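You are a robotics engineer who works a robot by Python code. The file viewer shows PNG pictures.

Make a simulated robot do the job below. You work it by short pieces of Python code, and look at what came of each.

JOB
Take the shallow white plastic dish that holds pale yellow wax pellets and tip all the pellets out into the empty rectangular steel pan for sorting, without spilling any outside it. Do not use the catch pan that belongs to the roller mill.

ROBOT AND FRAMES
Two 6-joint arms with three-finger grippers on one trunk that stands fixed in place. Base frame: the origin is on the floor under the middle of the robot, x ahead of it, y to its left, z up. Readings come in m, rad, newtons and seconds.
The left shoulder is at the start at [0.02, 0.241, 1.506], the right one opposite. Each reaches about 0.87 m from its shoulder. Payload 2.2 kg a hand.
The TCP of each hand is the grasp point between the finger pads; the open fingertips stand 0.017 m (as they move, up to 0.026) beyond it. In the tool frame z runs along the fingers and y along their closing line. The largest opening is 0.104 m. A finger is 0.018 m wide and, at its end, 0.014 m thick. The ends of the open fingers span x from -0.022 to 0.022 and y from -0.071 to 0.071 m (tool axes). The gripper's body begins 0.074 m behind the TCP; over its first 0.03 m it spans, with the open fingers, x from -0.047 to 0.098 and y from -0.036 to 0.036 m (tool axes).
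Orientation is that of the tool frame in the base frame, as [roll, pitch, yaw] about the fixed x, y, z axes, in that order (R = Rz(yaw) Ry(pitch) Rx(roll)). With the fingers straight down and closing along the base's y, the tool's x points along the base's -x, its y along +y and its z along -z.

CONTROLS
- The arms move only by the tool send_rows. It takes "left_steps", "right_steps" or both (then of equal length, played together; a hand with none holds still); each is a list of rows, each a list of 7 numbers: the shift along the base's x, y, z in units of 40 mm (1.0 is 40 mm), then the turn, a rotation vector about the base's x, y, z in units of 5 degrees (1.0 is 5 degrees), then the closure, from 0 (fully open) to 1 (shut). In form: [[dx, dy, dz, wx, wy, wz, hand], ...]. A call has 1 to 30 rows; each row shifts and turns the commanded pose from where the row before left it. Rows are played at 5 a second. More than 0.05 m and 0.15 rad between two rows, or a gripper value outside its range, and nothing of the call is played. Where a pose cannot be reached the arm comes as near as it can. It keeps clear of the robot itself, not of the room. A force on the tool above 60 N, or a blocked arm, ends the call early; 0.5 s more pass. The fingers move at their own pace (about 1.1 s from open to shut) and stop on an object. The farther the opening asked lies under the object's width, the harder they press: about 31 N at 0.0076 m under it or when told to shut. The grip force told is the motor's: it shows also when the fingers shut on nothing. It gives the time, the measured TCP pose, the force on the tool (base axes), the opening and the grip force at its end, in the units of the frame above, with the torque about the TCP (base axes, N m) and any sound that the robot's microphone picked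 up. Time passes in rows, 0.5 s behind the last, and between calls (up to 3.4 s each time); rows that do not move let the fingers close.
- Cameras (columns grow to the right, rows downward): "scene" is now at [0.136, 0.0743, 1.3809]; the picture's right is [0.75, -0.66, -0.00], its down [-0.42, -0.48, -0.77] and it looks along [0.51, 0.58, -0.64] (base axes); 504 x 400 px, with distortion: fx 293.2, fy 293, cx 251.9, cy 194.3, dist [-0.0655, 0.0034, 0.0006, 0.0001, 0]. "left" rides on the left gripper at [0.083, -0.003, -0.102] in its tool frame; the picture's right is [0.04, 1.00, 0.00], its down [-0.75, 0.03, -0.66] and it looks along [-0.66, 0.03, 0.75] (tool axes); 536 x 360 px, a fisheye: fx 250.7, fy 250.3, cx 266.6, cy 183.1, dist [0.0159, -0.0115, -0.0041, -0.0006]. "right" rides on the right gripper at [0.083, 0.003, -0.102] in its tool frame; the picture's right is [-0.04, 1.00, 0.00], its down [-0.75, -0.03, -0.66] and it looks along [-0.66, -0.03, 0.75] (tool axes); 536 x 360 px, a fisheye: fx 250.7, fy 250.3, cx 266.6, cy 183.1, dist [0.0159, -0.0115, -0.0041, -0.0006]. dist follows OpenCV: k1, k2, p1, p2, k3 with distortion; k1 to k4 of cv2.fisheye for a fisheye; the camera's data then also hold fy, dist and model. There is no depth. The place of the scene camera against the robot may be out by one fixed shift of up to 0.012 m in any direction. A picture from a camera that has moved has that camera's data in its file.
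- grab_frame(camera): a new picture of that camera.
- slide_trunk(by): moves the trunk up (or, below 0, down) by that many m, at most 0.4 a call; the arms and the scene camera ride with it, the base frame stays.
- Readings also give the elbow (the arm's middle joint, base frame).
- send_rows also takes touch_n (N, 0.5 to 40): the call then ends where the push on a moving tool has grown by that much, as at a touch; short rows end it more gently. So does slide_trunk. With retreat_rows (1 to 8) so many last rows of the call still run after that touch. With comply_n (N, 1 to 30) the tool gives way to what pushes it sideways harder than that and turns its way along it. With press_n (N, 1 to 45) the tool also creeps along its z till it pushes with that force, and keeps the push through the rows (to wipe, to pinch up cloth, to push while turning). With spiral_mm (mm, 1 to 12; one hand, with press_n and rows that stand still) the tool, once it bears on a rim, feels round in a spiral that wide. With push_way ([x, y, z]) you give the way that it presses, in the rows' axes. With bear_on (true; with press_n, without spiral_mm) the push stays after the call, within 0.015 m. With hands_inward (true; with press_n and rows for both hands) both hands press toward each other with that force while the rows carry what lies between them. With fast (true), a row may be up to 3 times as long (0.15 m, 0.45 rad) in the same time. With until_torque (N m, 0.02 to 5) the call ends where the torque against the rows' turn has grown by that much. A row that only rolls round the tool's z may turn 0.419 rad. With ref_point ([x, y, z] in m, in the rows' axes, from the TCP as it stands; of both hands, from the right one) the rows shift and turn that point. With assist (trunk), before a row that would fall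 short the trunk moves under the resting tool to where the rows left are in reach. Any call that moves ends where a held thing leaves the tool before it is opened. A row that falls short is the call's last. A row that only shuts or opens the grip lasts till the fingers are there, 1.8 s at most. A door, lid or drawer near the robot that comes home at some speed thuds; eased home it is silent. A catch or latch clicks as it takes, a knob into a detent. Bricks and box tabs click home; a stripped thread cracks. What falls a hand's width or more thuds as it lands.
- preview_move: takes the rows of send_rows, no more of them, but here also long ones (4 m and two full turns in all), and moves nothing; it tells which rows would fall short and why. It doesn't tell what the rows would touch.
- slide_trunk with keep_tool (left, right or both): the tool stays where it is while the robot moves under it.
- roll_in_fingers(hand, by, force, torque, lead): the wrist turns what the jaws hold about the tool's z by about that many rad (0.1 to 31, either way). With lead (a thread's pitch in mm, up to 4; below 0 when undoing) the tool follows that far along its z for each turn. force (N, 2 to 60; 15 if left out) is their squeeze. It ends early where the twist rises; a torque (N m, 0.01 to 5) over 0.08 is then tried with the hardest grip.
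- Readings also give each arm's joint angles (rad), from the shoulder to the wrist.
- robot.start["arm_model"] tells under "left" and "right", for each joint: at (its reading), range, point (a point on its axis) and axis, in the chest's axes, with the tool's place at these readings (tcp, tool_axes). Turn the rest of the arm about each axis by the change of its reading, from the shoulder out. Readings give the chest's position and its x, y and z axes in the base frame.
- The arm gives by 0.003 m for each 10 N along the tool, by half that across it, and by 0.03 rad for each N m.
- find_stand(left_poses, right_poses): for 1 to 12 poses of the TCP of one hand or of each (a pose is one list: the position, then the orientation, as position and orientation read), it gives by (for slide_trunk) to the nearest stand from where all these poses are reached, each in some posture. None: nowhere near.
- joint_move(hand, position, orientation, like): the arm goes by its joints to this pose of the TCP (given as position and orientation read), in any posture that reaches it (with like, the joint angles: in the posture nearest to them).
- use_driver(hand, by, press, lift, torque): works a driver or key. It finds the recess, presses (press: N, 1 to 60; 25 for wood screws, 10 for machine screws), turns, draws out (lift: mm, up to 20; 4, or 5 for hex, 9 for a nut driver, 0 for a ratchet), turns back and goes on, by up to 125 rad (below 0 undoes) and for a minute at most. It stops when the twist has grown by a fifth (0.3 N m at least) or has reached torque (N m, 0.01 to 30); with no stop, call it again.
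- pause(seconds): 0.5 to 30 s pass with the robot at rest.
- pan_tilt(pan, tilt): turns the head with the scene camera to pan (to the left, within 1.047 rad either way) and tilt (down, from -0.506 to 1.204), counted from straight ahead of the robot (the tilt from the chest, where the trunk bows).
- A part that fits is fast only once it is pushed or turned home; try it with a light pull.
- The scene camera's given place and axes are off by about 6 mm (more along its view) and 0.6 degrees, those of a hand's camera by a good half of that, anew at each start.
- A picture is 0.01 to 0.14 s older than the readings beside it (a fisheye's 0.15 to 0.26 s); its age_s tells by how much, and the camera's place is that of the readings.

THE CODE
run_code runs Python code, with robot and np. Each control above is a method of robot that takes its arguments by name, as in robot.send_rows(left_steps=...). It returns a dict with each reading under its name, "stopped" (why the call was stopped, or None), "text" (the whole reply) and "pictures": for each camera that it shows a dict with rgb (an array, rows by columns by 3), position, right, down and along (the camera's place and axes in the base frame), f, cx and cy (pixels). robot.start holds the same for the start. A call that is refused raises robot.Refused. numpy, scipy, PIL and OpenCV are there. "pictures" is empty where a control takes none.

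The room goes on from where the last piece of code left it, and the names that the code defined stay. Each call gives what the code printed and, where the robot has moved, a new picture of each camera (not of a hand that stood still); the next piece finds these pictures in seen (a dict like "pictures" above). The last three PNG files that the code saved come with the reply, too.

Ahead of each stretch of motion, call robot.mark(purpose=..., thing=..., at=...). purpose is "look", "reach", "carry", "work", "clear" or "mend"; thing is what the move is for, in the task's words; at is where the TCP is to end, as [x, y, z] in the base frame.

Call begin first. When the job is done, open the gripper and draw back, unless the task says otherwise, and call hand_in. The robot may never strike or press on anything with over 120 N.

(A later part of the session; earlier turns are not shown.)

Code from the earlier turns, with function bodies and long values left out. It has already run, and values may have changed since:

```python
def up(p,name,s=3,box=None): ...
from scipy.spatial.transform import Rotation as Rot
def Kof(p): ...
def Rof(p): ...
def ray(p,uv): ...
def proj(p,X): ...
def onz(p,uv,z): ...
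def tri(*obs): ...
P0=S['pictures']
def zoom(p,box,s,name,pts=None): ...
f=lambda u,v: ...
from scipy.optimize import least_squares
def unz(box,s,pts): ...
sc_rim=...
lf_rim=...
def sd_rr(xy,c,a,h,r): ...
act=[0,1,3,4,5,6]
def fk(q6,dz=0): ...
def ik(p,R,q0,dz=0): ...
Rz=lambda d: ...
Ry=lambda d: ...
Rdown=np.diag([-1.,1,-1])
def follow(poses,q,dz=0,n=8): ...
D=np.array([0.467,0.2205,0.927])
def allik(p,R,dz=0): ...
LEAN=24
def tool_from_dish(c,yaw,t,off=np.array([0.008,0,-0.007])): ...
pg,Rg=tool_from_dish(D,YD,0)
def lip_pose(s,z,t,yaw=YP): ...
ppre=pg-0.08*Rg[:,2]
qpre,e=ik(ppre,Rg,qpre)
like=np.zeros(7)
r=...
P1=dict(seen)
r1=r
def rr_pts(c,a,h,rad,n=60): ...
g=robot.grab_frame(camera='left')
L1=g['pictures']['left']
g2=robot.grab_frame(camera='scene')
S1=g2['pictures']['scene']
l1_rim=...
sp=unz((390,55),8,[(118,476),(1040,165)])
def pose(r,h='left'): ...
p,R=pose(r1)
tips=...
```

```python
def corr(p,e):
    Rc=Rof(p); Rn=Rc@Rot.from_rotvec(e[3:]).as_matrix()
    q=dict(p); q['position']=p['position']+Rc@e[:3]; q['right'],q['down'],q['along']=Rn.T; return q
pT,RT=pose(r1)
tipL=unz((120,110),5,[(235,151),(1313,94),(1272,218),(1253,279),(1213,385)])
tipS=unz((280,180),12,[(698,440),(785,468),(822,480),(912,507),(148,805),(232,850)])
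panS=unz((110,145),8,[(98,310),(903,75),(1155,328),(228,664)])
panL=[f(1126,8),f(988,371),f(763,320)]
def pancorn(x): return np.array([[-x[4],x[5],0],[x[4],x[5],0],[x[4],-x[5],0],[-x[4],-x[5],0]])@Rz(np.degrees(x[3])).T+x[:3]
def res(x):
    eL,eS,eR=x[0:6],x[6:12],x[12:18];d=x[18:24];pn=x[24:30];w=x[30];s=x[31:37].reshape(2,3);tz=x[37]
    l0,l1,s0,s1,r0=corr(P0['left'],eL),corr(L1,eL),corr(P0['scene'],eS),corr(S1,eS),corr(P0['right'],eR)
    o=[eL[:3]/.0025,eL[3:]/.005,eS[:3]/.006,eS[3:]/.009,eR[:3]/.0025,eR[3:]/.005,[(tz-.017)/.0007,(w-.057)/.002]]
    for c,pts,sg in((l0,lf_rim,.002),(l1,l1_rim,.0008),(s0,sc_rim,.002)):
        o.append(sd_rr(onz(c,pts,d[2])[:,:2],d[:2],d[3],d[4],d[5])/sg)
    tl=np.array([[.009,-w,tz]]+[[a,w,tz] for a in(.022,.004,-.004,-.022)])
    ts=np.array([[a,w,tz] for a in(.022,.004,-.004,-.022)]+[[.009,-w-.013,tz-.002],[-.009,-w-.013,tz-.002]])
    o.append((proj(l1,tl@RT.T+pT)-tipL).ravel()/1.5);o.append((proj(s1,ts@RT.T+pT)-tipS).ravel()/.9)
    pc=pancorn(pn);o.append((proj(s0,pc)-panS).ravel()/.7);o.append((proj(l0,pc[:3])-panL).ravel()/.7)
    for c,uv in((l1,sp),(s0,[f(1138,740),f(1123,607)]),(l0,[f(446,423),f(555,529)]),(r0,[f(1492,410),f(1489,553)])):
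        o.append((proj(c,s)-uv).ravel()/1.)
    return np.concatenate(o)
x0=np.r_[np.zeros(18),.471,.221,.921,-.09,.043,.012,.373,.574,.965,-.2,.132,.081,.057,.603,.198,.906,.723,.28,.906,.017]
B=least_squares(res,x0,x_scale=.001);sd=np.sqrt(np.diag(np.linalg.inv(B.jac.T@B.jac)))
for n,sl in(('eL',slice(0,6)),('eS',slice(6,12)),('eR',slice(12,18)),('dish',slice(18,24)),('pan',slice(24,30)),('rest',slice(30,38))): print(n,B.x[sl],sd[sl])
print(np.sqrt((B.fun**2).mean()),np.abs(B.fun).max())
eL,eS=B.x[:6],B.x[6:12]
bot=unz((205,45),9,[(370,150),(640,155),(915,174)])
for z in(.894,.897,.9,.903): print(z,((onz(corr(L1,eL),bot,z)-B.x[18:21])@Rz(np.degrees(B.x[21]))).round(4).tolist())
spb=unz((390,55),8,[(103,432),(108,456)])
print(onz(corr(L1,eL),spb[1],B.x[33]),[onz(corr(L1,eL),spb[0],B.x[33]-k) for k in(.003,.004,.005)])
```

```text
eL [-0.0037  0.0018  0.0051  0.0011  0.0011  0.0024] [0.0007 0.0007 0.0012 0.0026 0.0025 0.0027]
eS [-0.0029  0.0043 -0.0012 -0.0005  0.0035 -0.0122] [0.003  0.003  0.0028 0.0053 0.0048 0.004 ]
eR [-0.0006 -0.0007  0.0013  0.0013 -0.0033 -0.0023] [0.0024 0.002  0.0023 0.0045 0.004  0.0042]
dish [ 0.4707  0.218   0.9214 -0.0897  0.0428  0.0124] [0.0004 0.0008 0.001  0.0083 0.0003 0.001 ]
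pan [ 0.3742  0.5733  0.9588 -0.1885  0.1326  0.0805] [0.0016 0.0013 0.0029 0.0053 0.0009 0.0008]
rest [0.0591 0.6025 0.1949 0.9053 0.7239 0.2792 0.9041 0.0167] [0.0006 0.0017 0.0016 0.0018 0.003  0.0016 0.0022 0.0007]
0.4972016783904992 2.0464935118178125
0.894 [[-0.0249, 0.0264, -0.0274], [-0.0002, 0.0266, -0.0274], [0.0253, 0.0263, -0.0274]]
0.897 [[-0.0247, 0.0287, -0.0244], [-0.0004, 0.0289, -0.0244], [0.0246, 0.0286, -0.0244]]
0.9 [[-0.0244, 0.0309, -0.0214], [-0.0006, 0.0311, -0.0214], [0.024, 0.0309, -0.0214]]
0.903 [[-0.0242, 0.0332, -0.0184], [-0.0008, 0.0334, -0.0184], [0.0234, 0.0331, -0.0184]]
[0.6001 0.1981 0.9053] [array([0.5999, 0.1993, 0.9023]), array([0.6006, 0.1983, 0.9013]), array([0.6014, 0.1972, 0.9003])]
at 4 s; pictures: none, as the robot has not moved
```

```python
D=np.array([0.4707,0.218,0.9215]);YD=-95.2;PAN=np.array([0.3742,0.5733,0.962]);YP=-100.8
OFF=np.array([0.007,0,-0.0085])
pg,Rg=tool_from_dish(D,YD,0,OFF)
def rows_of(poses,grip):
    rows=[];grip=np.ones(len(poses)-1)*grip
    for (p0,R0),(p1,R1),g in zip(poses[:-1],poses[1:],grip):
        rows.append([float(v) for v in np.r_[(p1-p0)/.04,np.degrees(Rot.from_matrix(R1@R0.T).as_rotvec())/5,g]])
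    return rows
def line(a,b,n):
    w=Rot.from_matrix(b[1]@a[1].T).as_rotvec()
    return [(a[0]+(b[0]-a[0])*s,Rot.from_rotvec(w*s).as_matrix()@a[1]) for s in (1-np.cos(np.linspace(0,np.pi,n+1)))/2]
def show(r):
    print({k:r[k] for k in r if k.startswith('left') or k in('stopped','clock','chest position') or 'sound' in k})
    print([l for l in r['text'].splitlines() if not l.startswith(('left_','right_','chest','trunk','head','clock'))])
robot.mark(purpose='reach',thing='white plastic dish of wax pellets',at=pg.tolist())
r=robot.send_rows(left_steps=rows_of(line((pose(r1)[0],Rg@np.eye(3)),(pg,Rg),8),0));show(r);print(pg)
```

```text
{'stopped': None, 'clock': 5.6, 'left_position': [0.4713, 0.2234, 0.9287], 'left_orientation': [-3.141, 0.419, 1.477], 'left_ft_force': [-0.4, -0.5, -0.3], 'left_torque': [0.02, -0.01, -0.02], 'left_width': 0.104, 'left_gripper_force': 0.0, 'left_joint angles': [0.37, 0.131, 0.0, 1.047, 0.538, -1.497, -1.777], 'left_elbow': [0.1728, 0.2832, 1.1999], "left joints allow a turn about the tool's z of": [1.222, -4.712], 'chest position': [0.0004, 0.0002, 1.5071]}
["left joints allow a turn about the tool's z of: [1.222, -4.712]"]
[0.4713 0.225  0.93  ]
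at 6 s; pictures: scene, left
```

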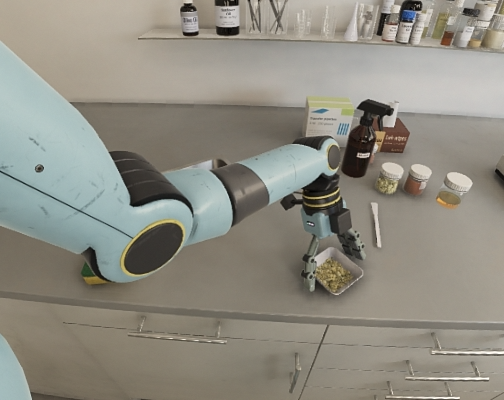

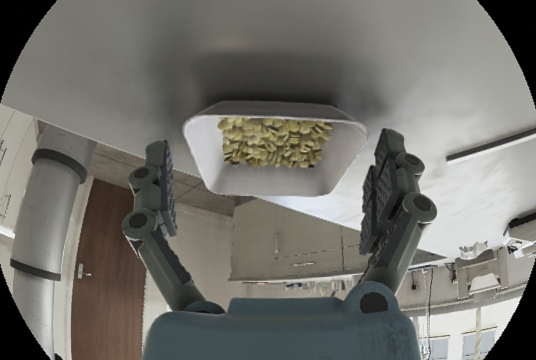

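```python
r2=r
g=robot.grab_frame(camera='left');L2=g['pictures']['left'];print(g.get('left_position'),L2['position'],seen['left']['position'])
pts=np.r_[rr_pts(D,-5.2,.0428,.0124),rr_pts(D-[0,0,.0225],-5.2,.030,.008)]
zoom(L2,(170,85,385,205),7,'a.png',proj(corr(L2,eL),pts))
zoom(seen['scene'],(285,210,385,310),10,'b.png')
```

```text
None [0.4791 0.3417 0.9882] [0.4791 0.3417 0.9882]
at 6 s; pictures: a.png, b.png
```

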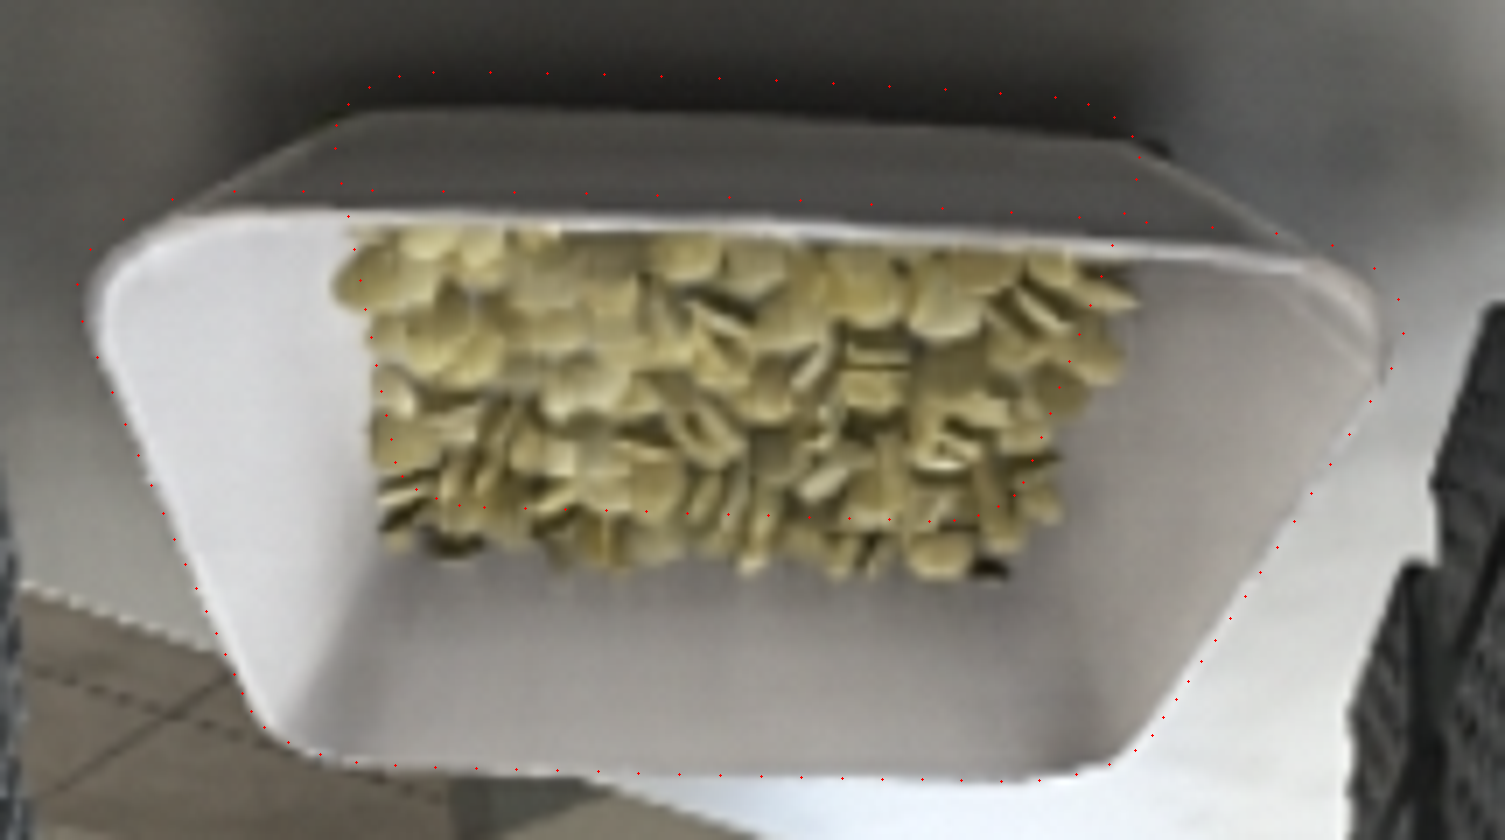

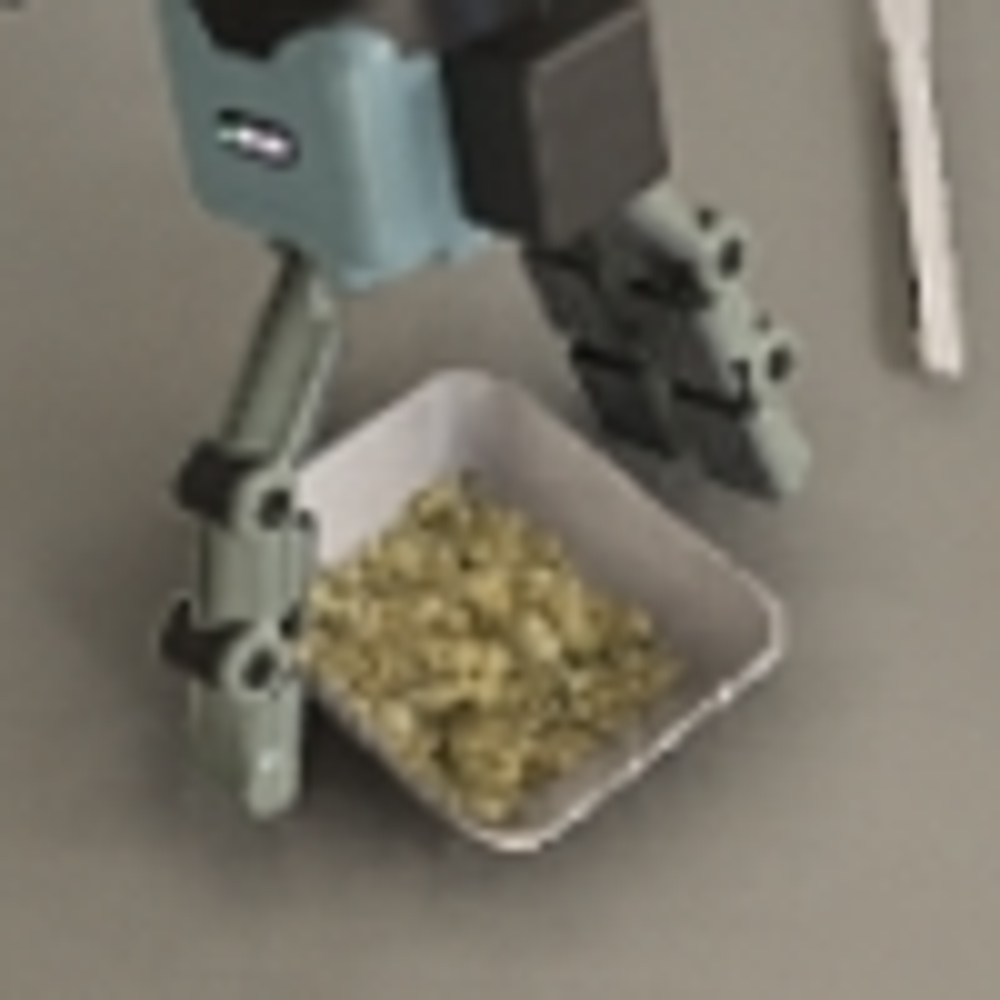

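```python
l2_rim=unz((170,85),7,[(85,305),(105,265),(170,220),(280,207),(500,209),(800,220),(1100,238),(1300,257),(1360,285),(1384,330),(1378,385),(1300,500),(1215,625),(1145,735),(1090,772),(1000,780),(750,775),(500,769),(340,762),(270,735),(222,640),(160,495),(105,370)])
l2_bot=unz((170,85),7,[(400,107),(560,108),(750,114),(950,126),(1100,139)])
l2_sil=unz((170,85),7,[(340,118),(270,157),(200,200),(1140,148),(1210,192),(1280,238)])
def res2(x):
    o=[res(x[:38])];d=x[18:24];hb,zb,rb=x[38:41]
    l1,l2=corr(L1,x[:6]),corr(L2,x[:6]);l2['position']=l2['position']+x[41:44];o.append(x[41:44]/.0006)
    o.append(sd_rr(onz(l2,l2_rim,d[2])[:,:2],d[:2],d[3],d[4],d[5])/.0006)
    o.append(sd_rr(onz(l2,l2_bot[1:4],zb)[:,:2],d[:2],d[3],hb,rb)/.0005)
    o.append(sd_rr(onz(l1,bot,zb)[:,:2],d[:2],d[3],hb,rb)/.0005)
    for uv in l2_sil:
        o.append([min(sd_rr(onz(l2,uv,zb+(d[2]-zb)*s)[None,:2],d[:2],d[3],hb+(d[4]-hb)*s,rb+(d[5]-rb)*s)[0] for s in np.linspace(0,1,15))/.0005])
    return np.concatenate(o)
B2=least_squares(res2,np.r_[B.x,.03,.9,.007,0,0,0],x_scale=.001);sd=np.sqrt(np.diag(np.linalg.inv(B2.jac.T@B2.jac)))
for n,sl in(('eL',slice(0,6)),('eS',slice(6,12)),('dish',slice(18,24)),('pan',slice(24,30)),('rest',slice(30,38)),('bot',slice(38,44))): print(n,B2.x[sl],sd[sl])
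print(np.sqrt((B2.fun**2).mean()),np.abs(B2.fun).max())
```

```text
eL [-0.0036  0.0014  0.004  -0.0017  0.0008  0.0042] [0.0006 0.0007 0.001  0.0019 0.0024 0.0022]
eS [-0.0041  0.0045 -0.0022  0.0001  0.0055 -0.0117] [0.0029 0.003  0.0026 0.0053 0.0047 0.0039]
dish [ 0.4708  0.2176  0.9211 -0.0937  0.043   0.0123] [0.0004 0.0007 0.0009 0.0058 0.0003 0.0006]
pan [ 0.3747  0.5739  0.9587 -0.1898  0.133   0.0807] [0.0014 0.0013 0.0029 0.0052 0.0009 0.0008]
rest [0.0595 0.6033 0.1944 0.9052 0.7252 0.279  0.904  0.0168] [0.0006 0.0016 0.0016 0.0018 0.0029 0.0016 0.0022 0.0007]
bot [ 0.0374  0.9073  0.0172  0.0002  0.0013 -0.    ] [0.0017 0.0021 0.0031 0.0003 0.0004 0.0004]
0.536280622095441 2.091682724926539
at 6 s; pictures: none, as the robot has not moved
```

```python
eL,eS=B2.x[:6],B2.x[6:12];D=B2.x[18:21].copy()
robot.mark(purpose='reach',thing='white plastic dish of wax pellets',at=[0.4713,0.2234,0.9305])
rows=[[0,0,.022,0,0,0,.06],[0,0,.022,0,0,0,.12],[0,0,0,0,0,0,.17],[0,0,0,0,0,0,.21],[0,0,0,0,0,0,.21]]
r=robot.send_rows(left_steps=rows);show(r)
zoom(r['pictures']['left'],(130,85,430,265),5,'a.png')
zoom(r['pictures']['scene'],(285,210,385,310),10,'b.png')
```

```text
{'stopped': None, 'clock': 7.2, 'left_position': [0.4716, 0.2229, 0.9299], 'left_orientation': [-3.141, 0.419, 1.477], 'left_ft_force': [1.0, -0.5, 0.4], 'left_mean force': [-0.46, -0.29, 0.42], 'left_torque': [0.02, -0.04, -0.01], 'left_width': 0.0834, 'left_gripper_force': 2.6, 'left_joint angles': [0.37, 0.131, 0.0, 1.052, 0.538, -1.503, -1.773], 'left_elbow': [0.1686, 0.288, 1.1994], "left joints allow a turn about the tool's z of": [1.222, -4.712], 'chest position': [0.0003, 0.0001, 1.5071]}
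["left joints allow a turn about the tool's z of: [1.222, -4.712]"]
Traceback (most recent call last):
  File "code14", line 6, in <module>
    zoom(r['pictures']['left'],(130,85,430,265),5,'a.png')
         ~~~~~~~~~~~~~^^^^^^^^
KeyError: 'left'
at 7 s; pictures: scene, left
```

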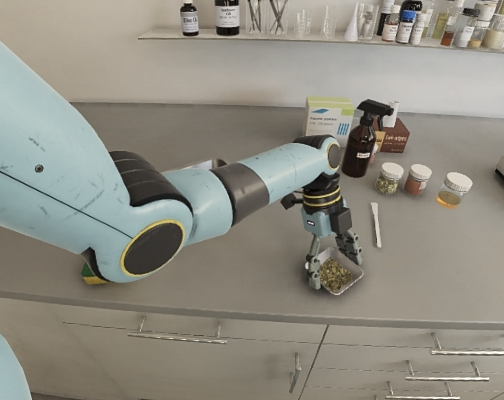

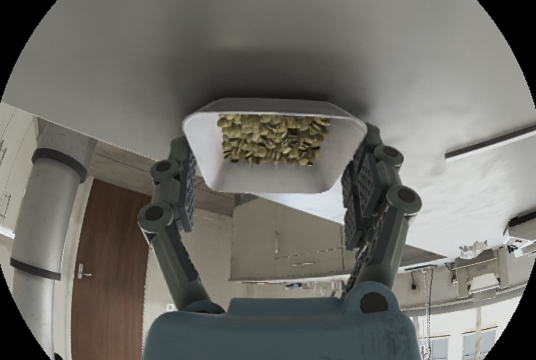

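```python
r3=r
g=robot.grab_frame(camera='left');L3=g['pictures']['left'];print(g['text'])
zoom(L3,(130,85,430,265),5,'a.png')
zoom(seen['scene'],(285,210,385,310),10,'b.png')
```

```text
taken
at 7 s; pictures: a.png, b.png
```

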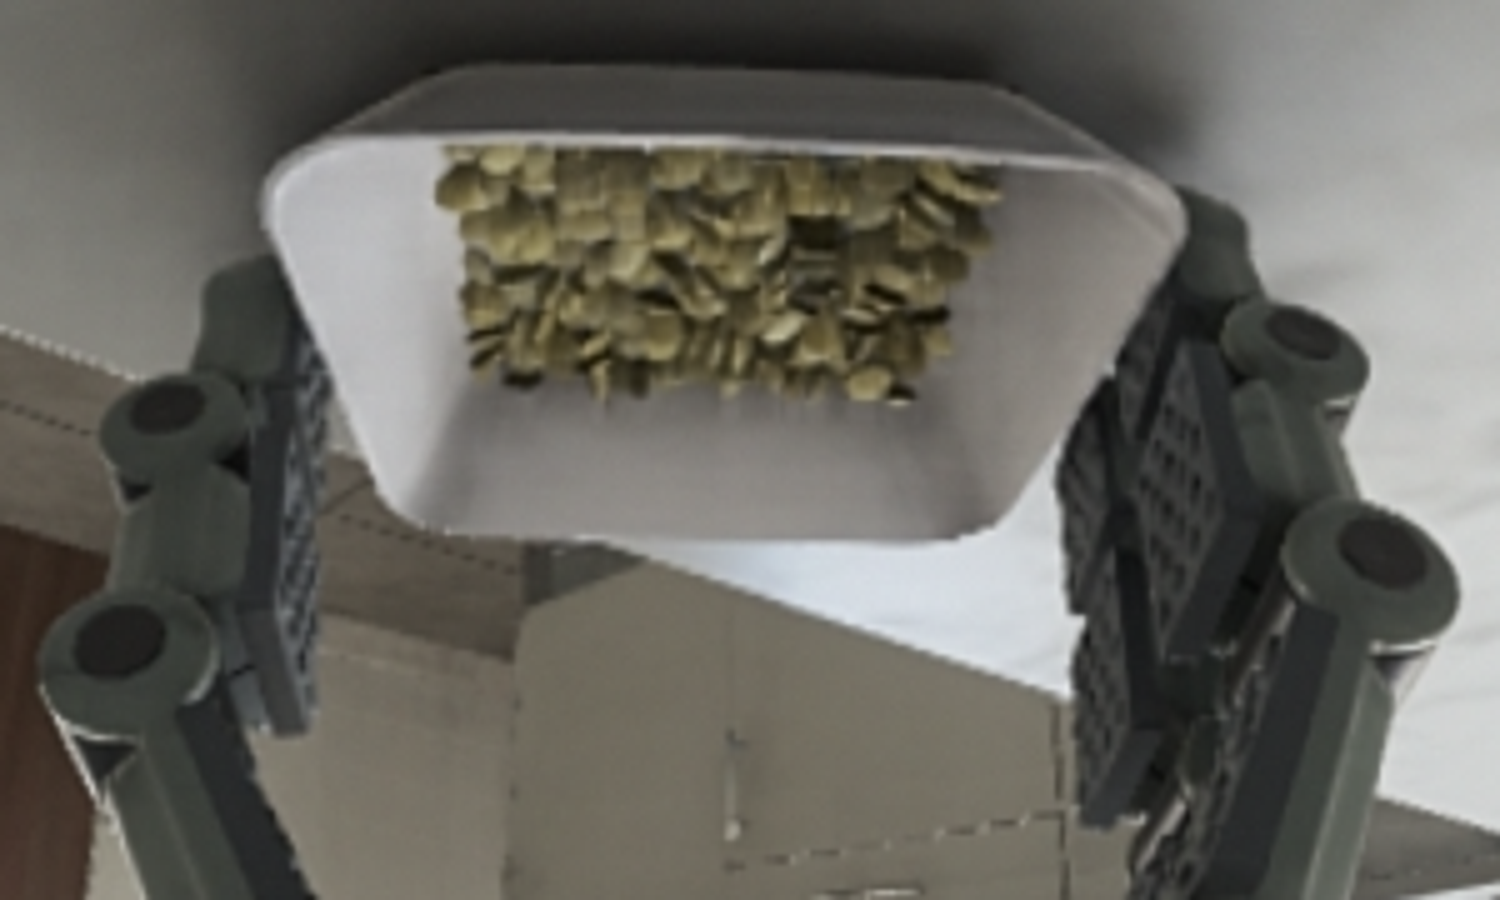

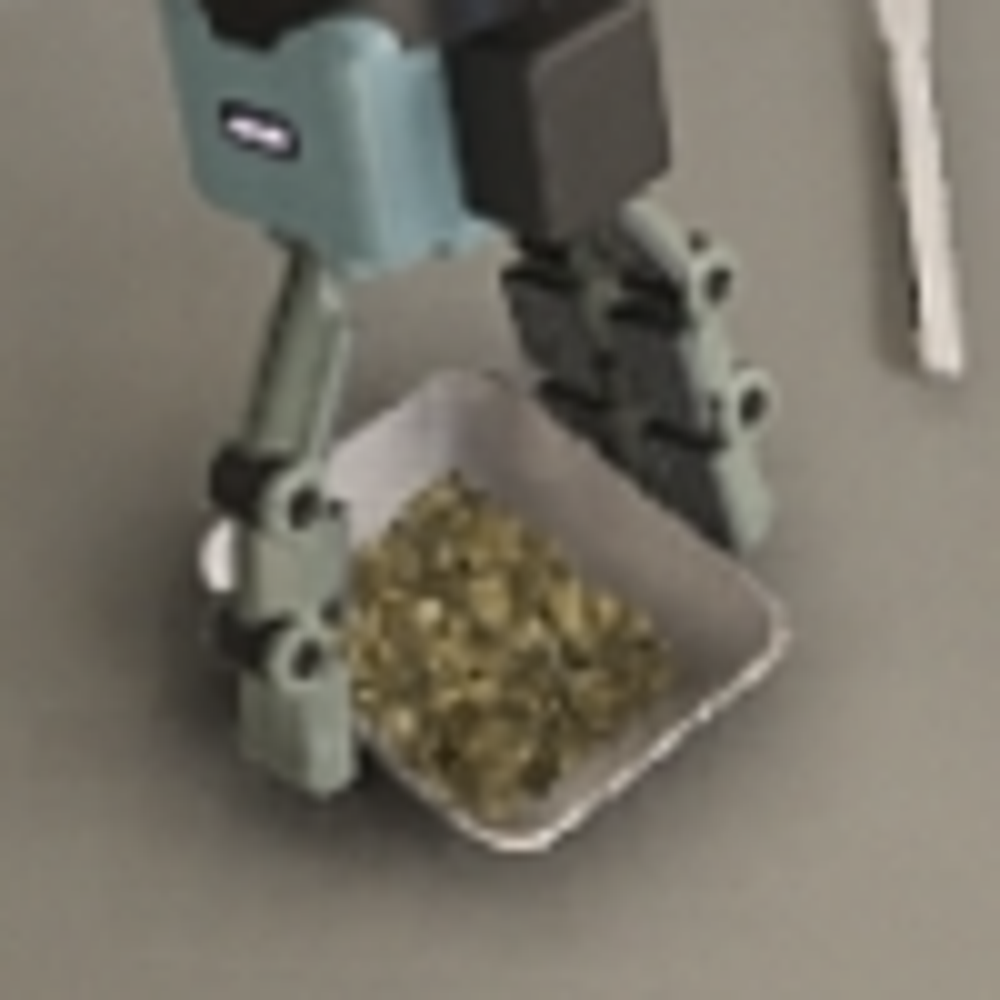

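```python
G=0.24
r=robot.send_rows(left_steps=[[0,0,0,0,0,0,G]]);show(r);r4=r
L4=robot.grab_frame(camera='left')['pictures']['left']
zoom(L4,(130,85,430,265),5,'a.png')
```

```text
{'stopped': None, 'clock': 7.9, 'left_position': [0.4711, 0.2229, 0.9301], 'left_orientation': [-3.139, 0.419, 1.477], 'left_ft_force': [-0.1, -0.5, 0.5], 'left_mean force': [-0.18, 0.07, 0.12], 'left_torque': [0.0, -0.02, 0.01], 'left_width': 0.0836, 'left_gripper_force': 12.7, 'left_joint angles': [0.368, 0.131, 0.0, 1.058, 0.538, -1.504, -1.773], 'left_elbow': [0.1698, 0.2867, 1.1978], "left joints allow a turn about the tool's z of": [1.222, -4.712], 'chest position': [0.0004, 0.0001, 1.5071]}
["left joints allow a turn about the tool's z of: [1.222, -4.712]"]
at 8 s; pictures: scene, a.png
```

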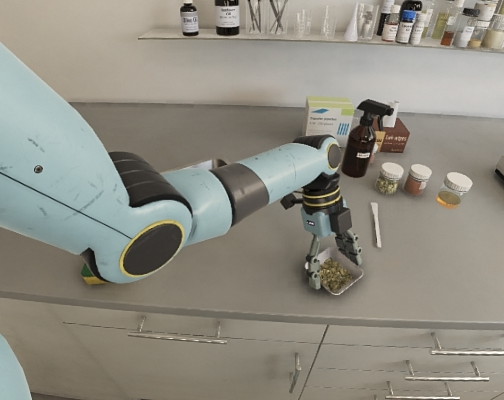

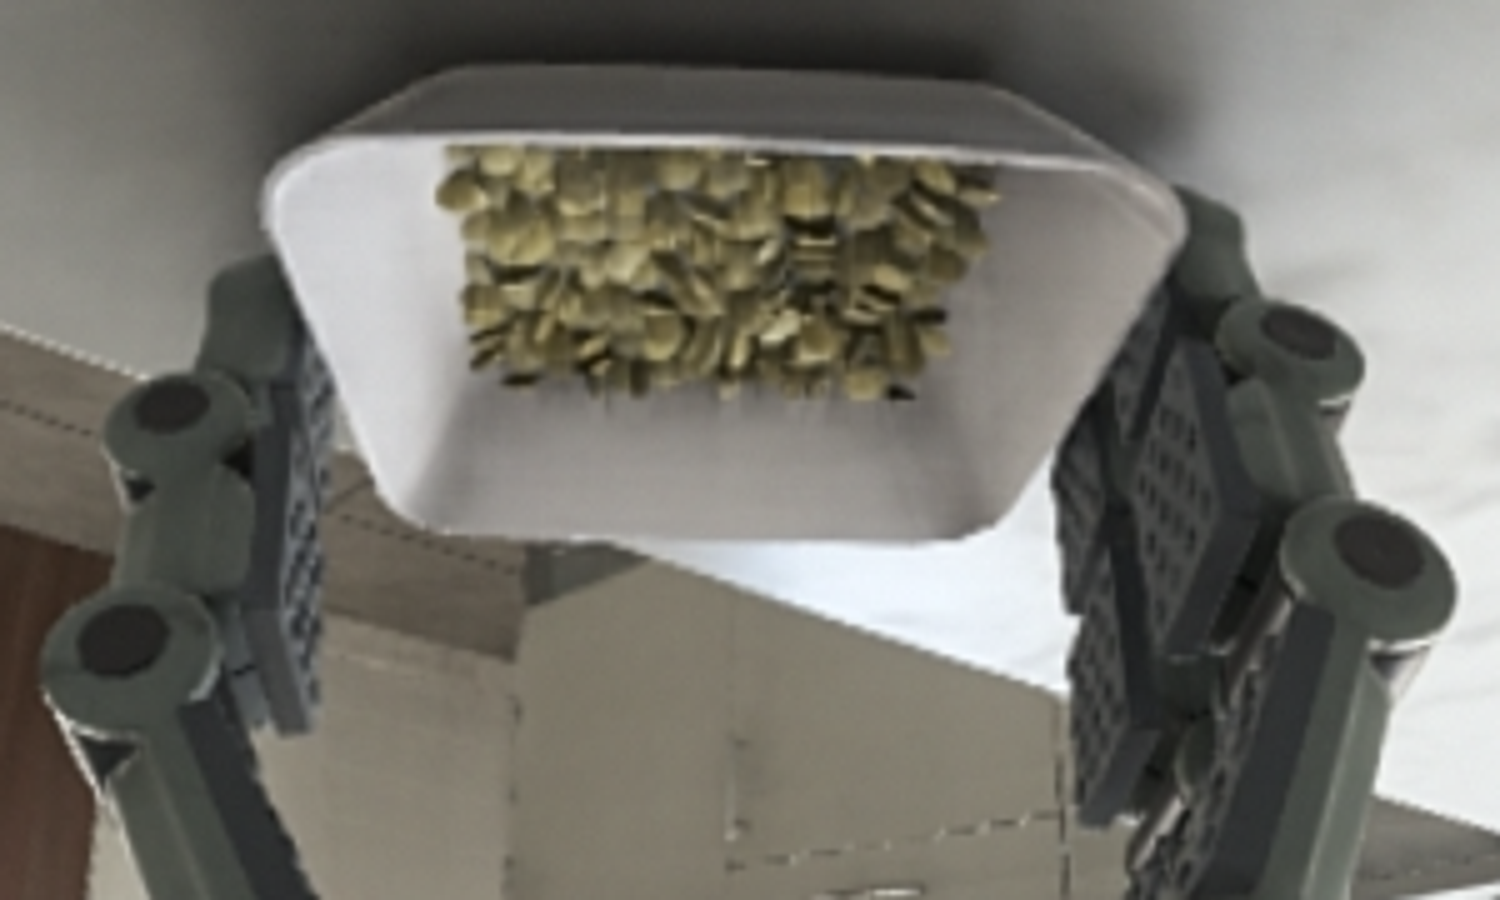

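```python
from scipy.interpolate import PchipInterpolator, CubicSpline
from scipy.spatial import cKDTree
PAN=np.array([0.3747,0.5739,0.961]);YP=-100.9;YD=-95.37
pG,RG=pose(r4);RG=Rz(YD)@Rdown@Ry(-LEAN)
Rd0=Rz(YD)@Rdown;OFF=Rd0.T@(pG-D);print(OFF)
nrm=Rz(YP)@Rdown@np.array([1.,0,0])
def from_lip(v):
    Rd=Rz(v[3])@Rdown@Ry(v[4]);return v[:3]+Rd@([0.043,0,0]+OFF),Rd@Ry(-LEAN)
def lipv(s,z,t): 
    l=PAN+nrm*s;return np.array([l[0],l[1],z,YP,t])
lip0=np.r_[D+Rd0@[-.043,0,0],YD,0]
def boxpts(x,y,z,st=.005):
    g=np.stack(np.meshgrid(*[np.linspace(a,b,max(2,int(abs(b-a)/st)+1)) for a,b in(x,y,z)]),-1).reshape(-1,3);return g
hand=np.r_[boxpts((-.047,.047),(-.036,.036),(-.12,-.074)),boxpts((-.05,.05),(-.05,.05),(-.26,-.12),.01),boxpts((.047,.1),(-.02,.02),(-.125,-.08)),boxpts((-.024,.024),(.04,.066),(-.05,.023)),boxpts((-.011,.011),(-.066,-.04),(-.05,.023))]
dishp=np.concatenate([rr_pts(D-[0,0,d],-5.37,h,.01) for d,h in((0,.043),(.007,.04),(.014,.0375),(.022,.033))]);dishT=(dishp-pG)@RG
panp=np.concatenate([rr_pts(PAN-[0,0,d],YP+90,np.array([.121,.069])+o,rad) for d,o,rad in[(0,.012,.001),(0,.006,.005)]+[(d,-d*.15,.02) for d in np.linspace(0,.058,13)]]);tree=cKDTree(panp)
def check(poses,q):
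    for p,R in poses:
        q,e=ik(p,R,q);H=hand@R.T+p;Dp=dishT@R.T+p
        print(p.round(3),q.round(2),round(e,4),'hand %.3f dish %.3f minz %.3f'%(tree.query(H)[0].min(),tree.query(Dp)[0].min(),min(H[:,2].min(),Dp[:,2].min())))
    return q
def spline(keys,ts):
    keys=np.array(keys);P=PchipInterpolator(np.r_[ts[0]-1,ts,ts[-1]+1],np.r_[keys[:1],keys,keys[-1:]]);return P(np.arange(ts[0],ts[-1]+1))
carry=spline([lip0,lip0+[0,.003,.03,0,0],lip0+[-.025,.075,.085,-1,0],lipv(-.16,1.016,0),lipv(-.06,1.014,5),lipv(-.01,1.003,18)],[0,4,9,16,21,26])
pour=spline([carry[-1],lipv(.005,.975,42),lipv(.012,.952,62),lipv(.014,.95,78),lipv(.014,.962,92)],[0,6,13,21,29])
pour2=spline([pour[-1],lipv(.014,.982,105),lipv(.01,1.002,118)],[0,6,12])
qn=np.array(r4['left_joint angles'])[act]
qn=check([from_lip(v) for v in carry[::2]],qn);print();qn=check([from_lip(v) for v in pour[::2]],qn);print();qn=check([from_lip(v) for v in pour2[::2]],qn)
rowsC=rows_of([from_lip(v) for v in carry],G)
print(np.abs(np.array(rowsC)).max(0));print(robot.preview_move(left_steps=rowsC)['text'])
```

```text
[ 0.0053 -0.0002 -0.009 ]
[0.471 0.223 0.93 ] [ 0.37  0.13  1.05  0.54 -1.5  -1.77] 0.0 hand 0.113 dish 0.213 minz 0.899
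[0.471 0.224 0.941] [ 0.36  0.13  1.1   0.54 -1.53 -1.76] 0.0 hand 0.117 dish 0.211 minz 0.910
[0.471 0.226 0.96 ] [ 0.35  0.14  1.18  0.55 -1.59 -1.72] 0.0 hand 0.123 dish 0.207 minz 0.929
[0.466 0.244 0.985] [ 0.33  0.19  1.27  0.6  -1.66 -1.7 ] 0.0 hand 0.117 dish 0.190 minz 0.954
[0.454 0.279 1.009] [ 0.3   0.29  1.37  0.69 -1.73 -1.68] 0.0 hand 0.106 dish 0.160 minz 0.978
[0.437 0.317 1.018] [ 0.25  0.39  1.41  0.8  -1.74 -1.7 ] 0.0 hand 0.095 dish 0.129 minz 0.987
[0.403 0.365 1.022] [ 0.17  0.53  1.45  0.94 -1.72 -1.73] 0.0 hand 0.093 dish 0.093 minz 0.991
[0.369 0.417 1.024] [ 0.07  0.69  1.46  1.1  -1.66 -1.8 ] 0.0 hand 0.069 dish 0.056 minz 0.993
[0.353 0.464 1.025] [ 0.04  0.79  1.39  1.19 -1.62 -1.9 ] 0.0 hand 0.038 dish 0.033 minz 0.994
[0.359 0.508 1.026] [ 0.11  0.82  1.24  1.19 -1.63 -2.01] 0.0 hand 0.037 dish 0.033 minz 0.994
[0.369 0.547 1.027] [ 0.2   0.83  1.1   1.12 -1.63 -2.11] 0.0 hand 0.053 dish 0.033 minz 0.993
[0.375 0.574 1.027] [ 0.24  0.83  1.04  1.05 -1.61 -2.16] 0.0 hand 0.064 dish 0.047 minz 0.992
[0.379 0.597 1.027] [ 0.23  0.84  1.06  0.97 -1.55 -2.14] 0.0 hand 0.047 dish 0.044 minz 0.988
[0.381 0.606 1.027] [ 0.22  0.85  1.09  0.92 -1.52 -2.12] 0.0 hand 0.043 dish 0.042 minz 0.985

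[0.381 0.606 1.027] [ 0.22  0.85  1.09  0.92 -1.52 -2.12] 0.0 hand 0.043 dish 0.042 minz 0.985
[0.381 0.608 1.024] [ 0.17  0.85  1.17  0.86 -1.48 -2.06] 0.0 hand 0.041 dish 0.041 minz 0.981
[0.381 0.609 1.019] [ 0.09  0.83  1.31  0.68 -1.42 -1.94] 0.0 hand 0.040 dish 0.036 minz 0.973
[0.381 0.608 1.014] [ 0.04  0.78  1.4   0.48 -1.39 -1.84] 0.0 hand 0.038 dish 0.031 minz 0.965
[0.381 0.606 1.009] [ 0.01  0.73  1.44  0.32 -1.37 -1.79] 0.0 hand 0.035 dish 0.028 minz 0.960
[0.38  0.604 1.003] [-0.01  0.68  1.46  0.16 -1.36 -1.75] 0.0 hand 0.033 dish 0.025 minz 0.954
[0.38  0.602 0.999] [-0.02  0.63  1.47  0.02 -1.34 -1.72] 0.0 hand 0.032 dish 0.024 minz 0.951
[0.379 0.599 0.999] [-0.03  0.58  1.48 -0.11 -1.33 -1.69] 0.0 hand 0.034 dish 0.025 minz 0.950
[0.379 0.596 0.999] [-0.04  0.54  1.48 -0.23 -1.32 -1.66] 0.0 hand 0.037 dish 0.026 minz 0.951
[0.378 0.593 0.999] [-0.04  0.51  1.48 -0.34 -1.31 -1.63] 0.0 hand 0.039 dish 0.028 minz 0.950
[0.378 0.59  0.999] [-0.05  0.47  1.47 -0.45 -1.3  -1.61] 0.0 hand 0.042 dish 0.029 minz 0.950
[0.377 0.587 1.   ] [-0.05  0.43  1.45 -0.56 -1.28 -1.57] 0.0 hand 0.041 dish 0.030 minz 0.951
[0.376 0.583 1.003] [-0.05  0.4   1.44 -0.68 -1.28 -1.53] 0.0 hand 0.037 dish 0.032 minz 0.954
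[0.376 0.58  1.007] [-0.05  0.36  1.42 -0.8  -1.27 -1.5 ] 0.0 hand 0.035 dish 0.034 minz 0.958
[0.375 0.578 1.009] [-0.05  0.34  1.41 -0.87 -1.27 -1.47] 0.0 hand 0.033 dish 0.035 minz 0.961

[0.375 0.577 1.01 ] [-0.05  0.34  1.4  -0.88 -1.27 -1.46] 0.0 hand 0.033 dish 0.035 minz 0.962
[0.375 0.575 1.013] [-0.05  0.33  1.39 -0.94 -1.27 -1.44] 0.0 hand 0.033 dish 0.038 minz 0.966
[0.374 0.571 1.02 ] [-0.05  0.29  1.36 -1.08 -1.27 -1.39] 0.0 hand 0.032 dish 0.044 minz 0.974
[0.373 0.567 1.026] [-0.04  0.27  1.32 -1.21 -1.28 -1.32] 0.0 hand 0.031 dish 0.051 minz 0.982
[0.372 0.562 1.032] [-0.03  0.24  1.27 -1.34 -1.3  -1.26] 0.0 hand 0.030 dish 0.060 minz 0.990
[0.371 0.556 1.038] [-0.01  0.22  1.21 -1.46 -1.33 -1.19] 0.0 hand 0.030 dish 0.068 minz 0.981
[0.371 0.554 1.04 ] [-0.01  0.21  1.18 -1.51 -1.34 -1.16] 0.0 hand 0.029 dish 0.072 minz 0.972
[0.4555 0.6462 0.3381 0.6876 0.1324 0.1783 0.24  ]
every row is in reach
at 8 s; pictures: scene
```

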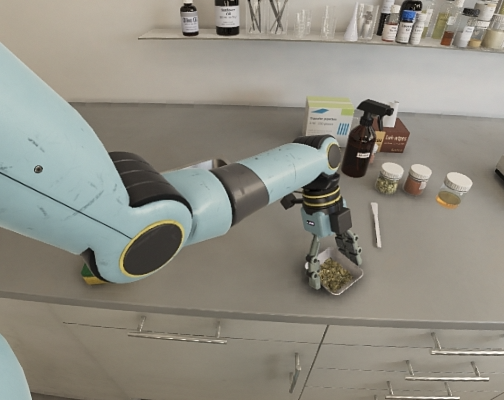

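```python
lipE=lipv(-.01,1.003,18);dv=lipE-lip0
def along(s,z,t): v=lip0+dv*s;v[2]=z;v[4]=t;return v
lift=spline([lip0,along(.01,.956,0)],[0,5])
robot.mark(purpose='carry',thing='white plastic dish of wax pellets',at=from_lip(lipE)[0].tolist())
r=robot.send_rows(left_steps=rows_of([from_lip(v) for v in lift],G));show(r)
L5=robot.grab_frame(camera='left')['pictures']['left']
zoom(L5,(130,85,430,265),5,'a.png')
```

```text
{'stopped': None, 'clock': 9.3, 'left_position': [0.4704, 0.2279, 0.9668], 'left_orientation': [-3.139, 0.419, 1.477], 'left_ft_force': [0.6, -0.4, -0.3], 'left_torque': [0.01, 0.0, -0.02], 'left_width': 0.0836, 'left_gripper_force': 13.2, 'left_joint angles': [0.342, 0.15, 0.0, 1.201, 0.557, -1.611, -1.714], 'left_elbow': [0.1611, 0.2932, 1.1978], "left joints allow a turn about the tool's z of": [1.222, -4.712], 'chest position': [0.0004, 0.0003, 1.5071]}
["left joints allow a turn about the tool's z of: [1.222, -4.712]"]
at 9 s; pictures: scene, left, a.png
```

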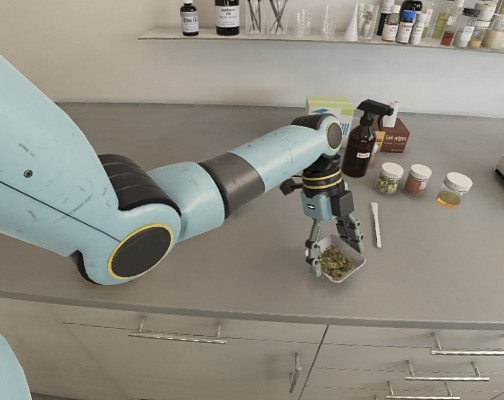

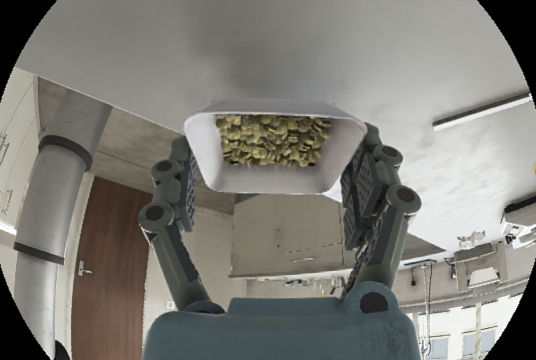

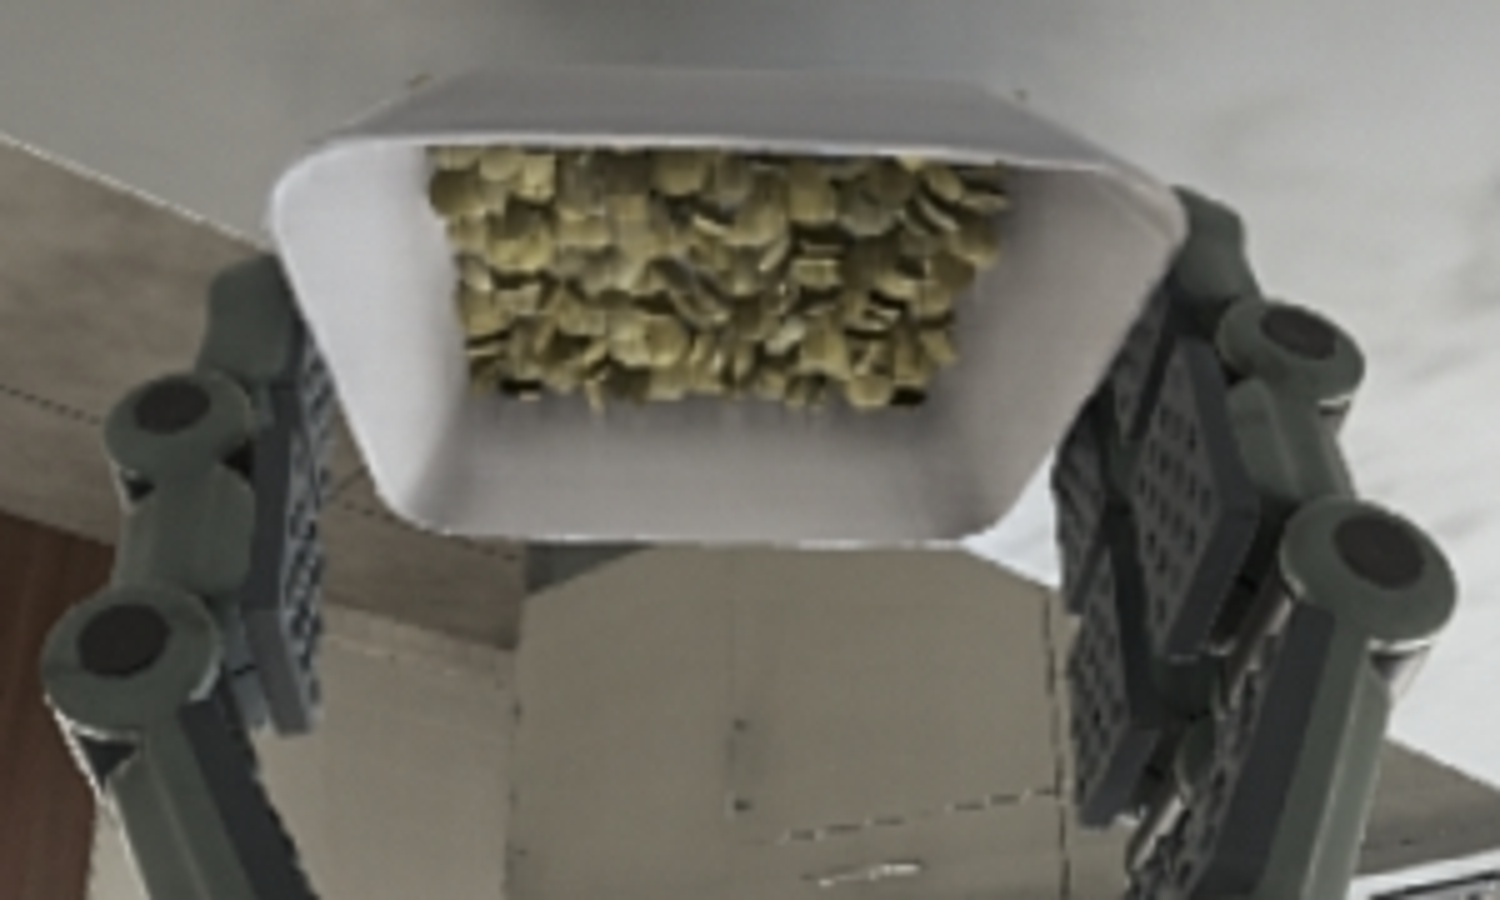

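```python
carry=spline([lift[-1],along(.16,.998,0),along(.55,1.016,0),along(.87,1.014,5),lipE],[0,5,11,16,21])
qn=check([from_lip(v) for v in carry[::3]],np.array(r['left_joint angles'])[act])
robot.mark(purpose='carry',thing='white plastic dish of wax pellets',at=from_lip(lipE)[0].tolist())
r=robot.send_rows(left_steps=rows_of([from_lip(v) for v in carry],G));show(r);print(from_lip(lipE)[0],Rot.from_matrix(from_lip(lipE)[1]).as_euler('xyz'))
L6=robot.grab_frame(camera='left')['pictures']['left']
rim=np.r_[rr_pts(PAN,YP+90,np.array([.133,.081]),.001),rr_pts(PAN,YP+90,np.array([.121,.069]),.02)]
zoom(L6,(0,0,536,360),3,'a.png',proj(corr(L6,eL),rim))
```

```text
[0.47  0.227 0.965] [ 0.34  0.15  1.2   0.55 -1.61 -1.72] 0.0 hand 0.124 dish 0.206 minz 0.934
[0.464 0.253 0.989] [ 0.32  0.21  1.29  0.62 -1.68 -1.7 ] 0.0 hand 0.112 dish 0.181 minz 0.958
[0.453 0.304 1.011] [ 0.3   0.34  1.34  0.74 -1.73 -1.71] 0.0 hand 0.094 dish 0.137 minz 0.980
[0.435 0.382 1.022] [ 0.28  0.52  1.3   0.9  -1.72 -1.8 ] 0.0 hand 0.087 dish 0.073 minz 0.991
[0.416 0.463 1.025] [ 0.29  0.66  1.16  1.01 -1.69 -1.96] 0.0 hand 0.034 dish 0.033 minz 0.994
[0.397 0.542 1.027] [ 0.32  0.76  1.    1.02 -1.66 -2.13] 0.0 hand 0.045 dish 0.033 minz 0.993
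[0.386 0.587 1.027] [ 0.29  0.82  1.    0.97 -1.59 -2.17] 0.0 hand 0.053 dish 0.046 minz 0.990
[0.381 0.606 1.027] [ 0.22  0.85  1.09  0.92 -1.52 -2.12] 0.0 hand 0.043 dish 0.042 minz 0.985
{'stopped': None, 'clock': 13.8, 'left_position': [0.3798, 0.6086, 1.0267], 'left_orientation': [3.138, 0.105, 1.382], 'left_ft_force': [-0.2, 0.5, 0.0], 'left_torque': [0.01, 0.01, -0.02], 'left_width': 0.0831, 'left_gripper_force': 13.3, 'left_joint angles': [0.216, 0.852, 0.0, 1.093, 0.923, -1.517, -2.122], 'left_elbow': [0.0993, 0.5, 1.2919], "left joints allow a turn about the tool's z of": [0.873, -5.061], 'chest position': [0.0002, 0.0004, 1.5071]}
["left joints allow a turn about the tool's z of: [0.873, -5.061]"]
[0.3808 0.6065 1.0265] [3.1416 0.1047 1.3806]
at 14 s; pictures: scene, left, a.png
```

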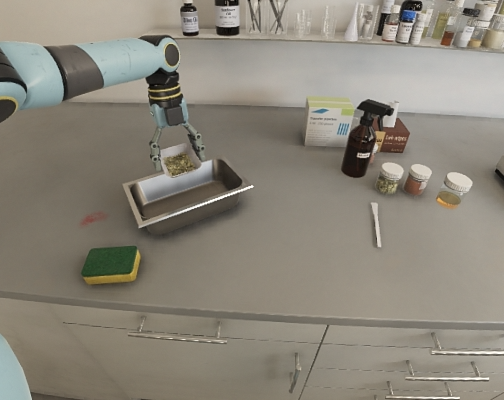

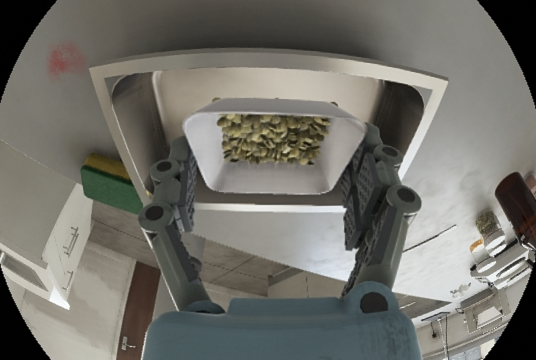

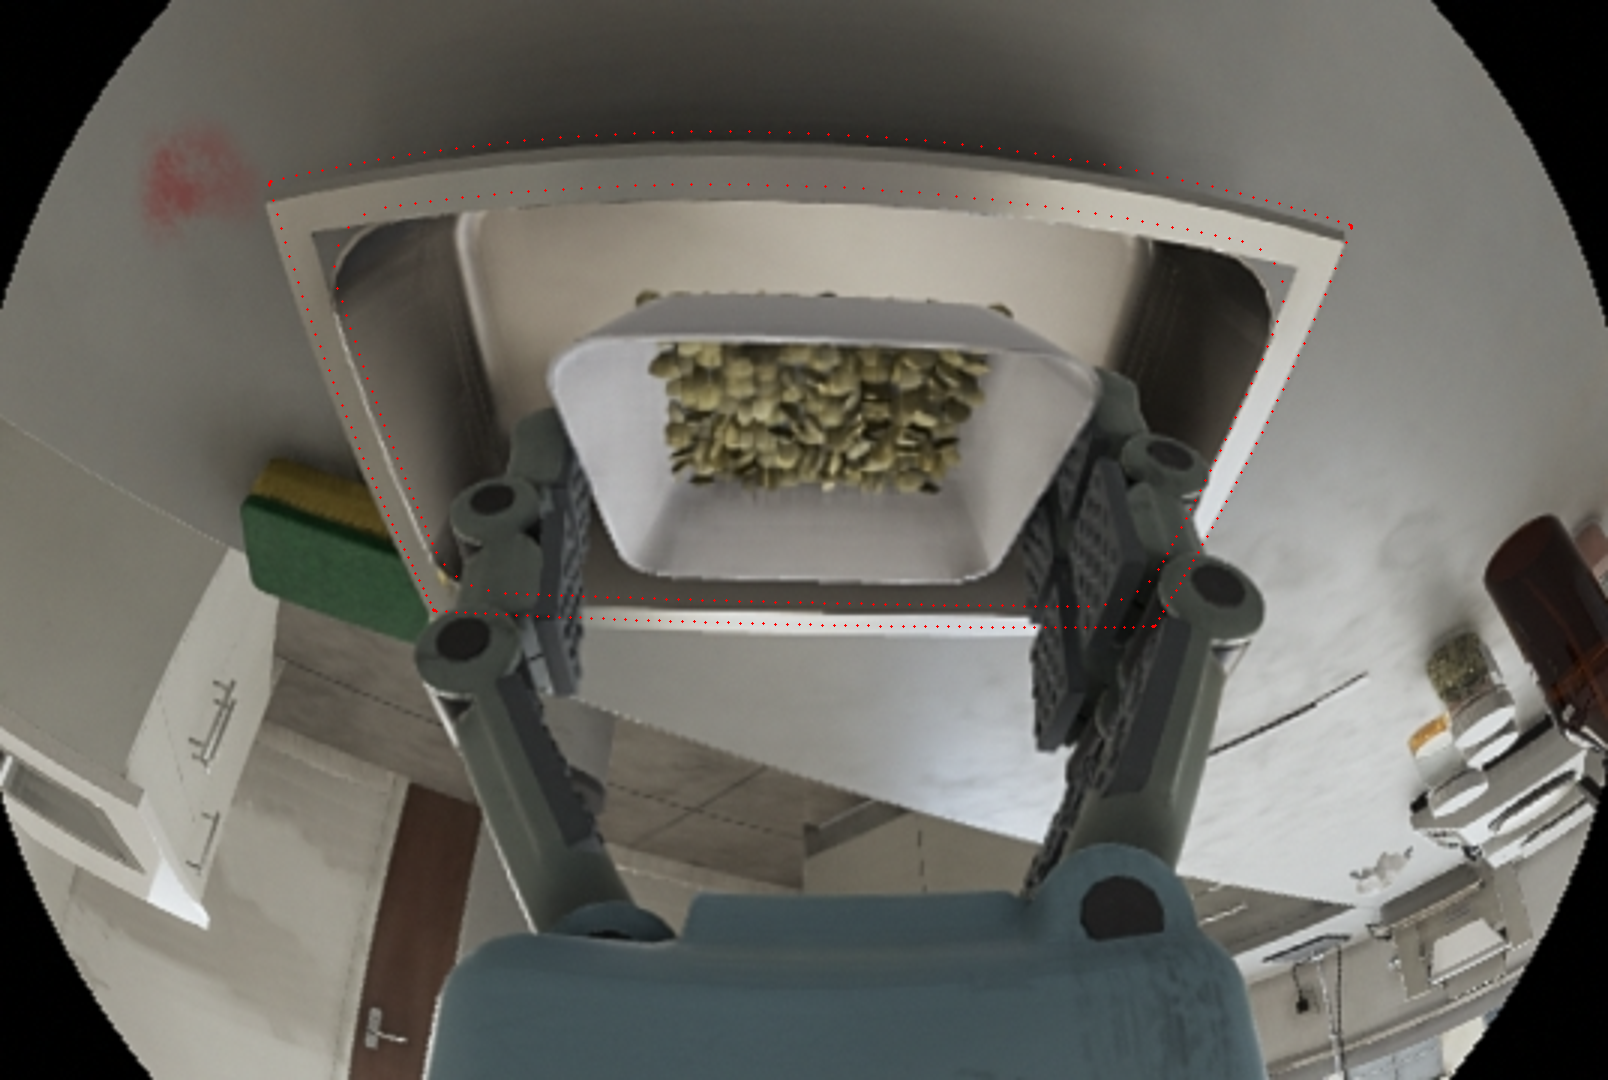

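```python
pour=spline([carry[-1],lipv(.002,.976,42),lipv(.008,.953,62),lipv(.010,.95,79),lipv(.010,.962,94)],[0,6,13,21,29])
rowsP=rows_of([from_lip(v) for v in pour],G)
pv=robot.preview_move(left_steps=rowsP)['text'];print(pv)
assert 'every row' in pv
robot.mark(purpose='work',thing='wax pellets into the empty steel pan',at=from_lip(pour[-1])[0].tolist())
r=robot.send_rows(left_steps=rowsP);show(r);print(from_lip(pour[-1])[0])
L7=robot.grab_frame(camera='left')['pictures']['left'];S7=robot.grab_frame(camera='scene')['pictures']['scene']
zoom(L7,(0,0,536,360),3,'a.png');zoom(S7,(90,110,290,260),6,'b.png')
```

```text
every row is in reach
{'stopped': None, 'clock': 20.0, 'left_position': [0.3732, 0.5712, 1.0102], 'left_orientation': [-3.132, -1.219, 1.372], 'left_ft_force': [-0.1, -0.6, 0.4], 'left_torque': [0.01, -0.01, 0.0], 'left_width': 0.0831, 'left_gripper_force': 13.6, 'left_joint angles': [-0.049, 0.321, 0.0, 1.395, -0.935, -1.271, -1.449], 'left_elbow': [0.0345, 0.3501, 1.1792], "left joints allow a turn about the tool's z of": [1.571, -4.363], 'chest position': [0.0004, 0.0002, 1.5071]}
["left joints allow a turn about the tool's z of: [1.571, -4.363]"]
[0.3741 0.5716 1.0095]
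at 20 s; pictures: scene, left, a.png, b.png
```

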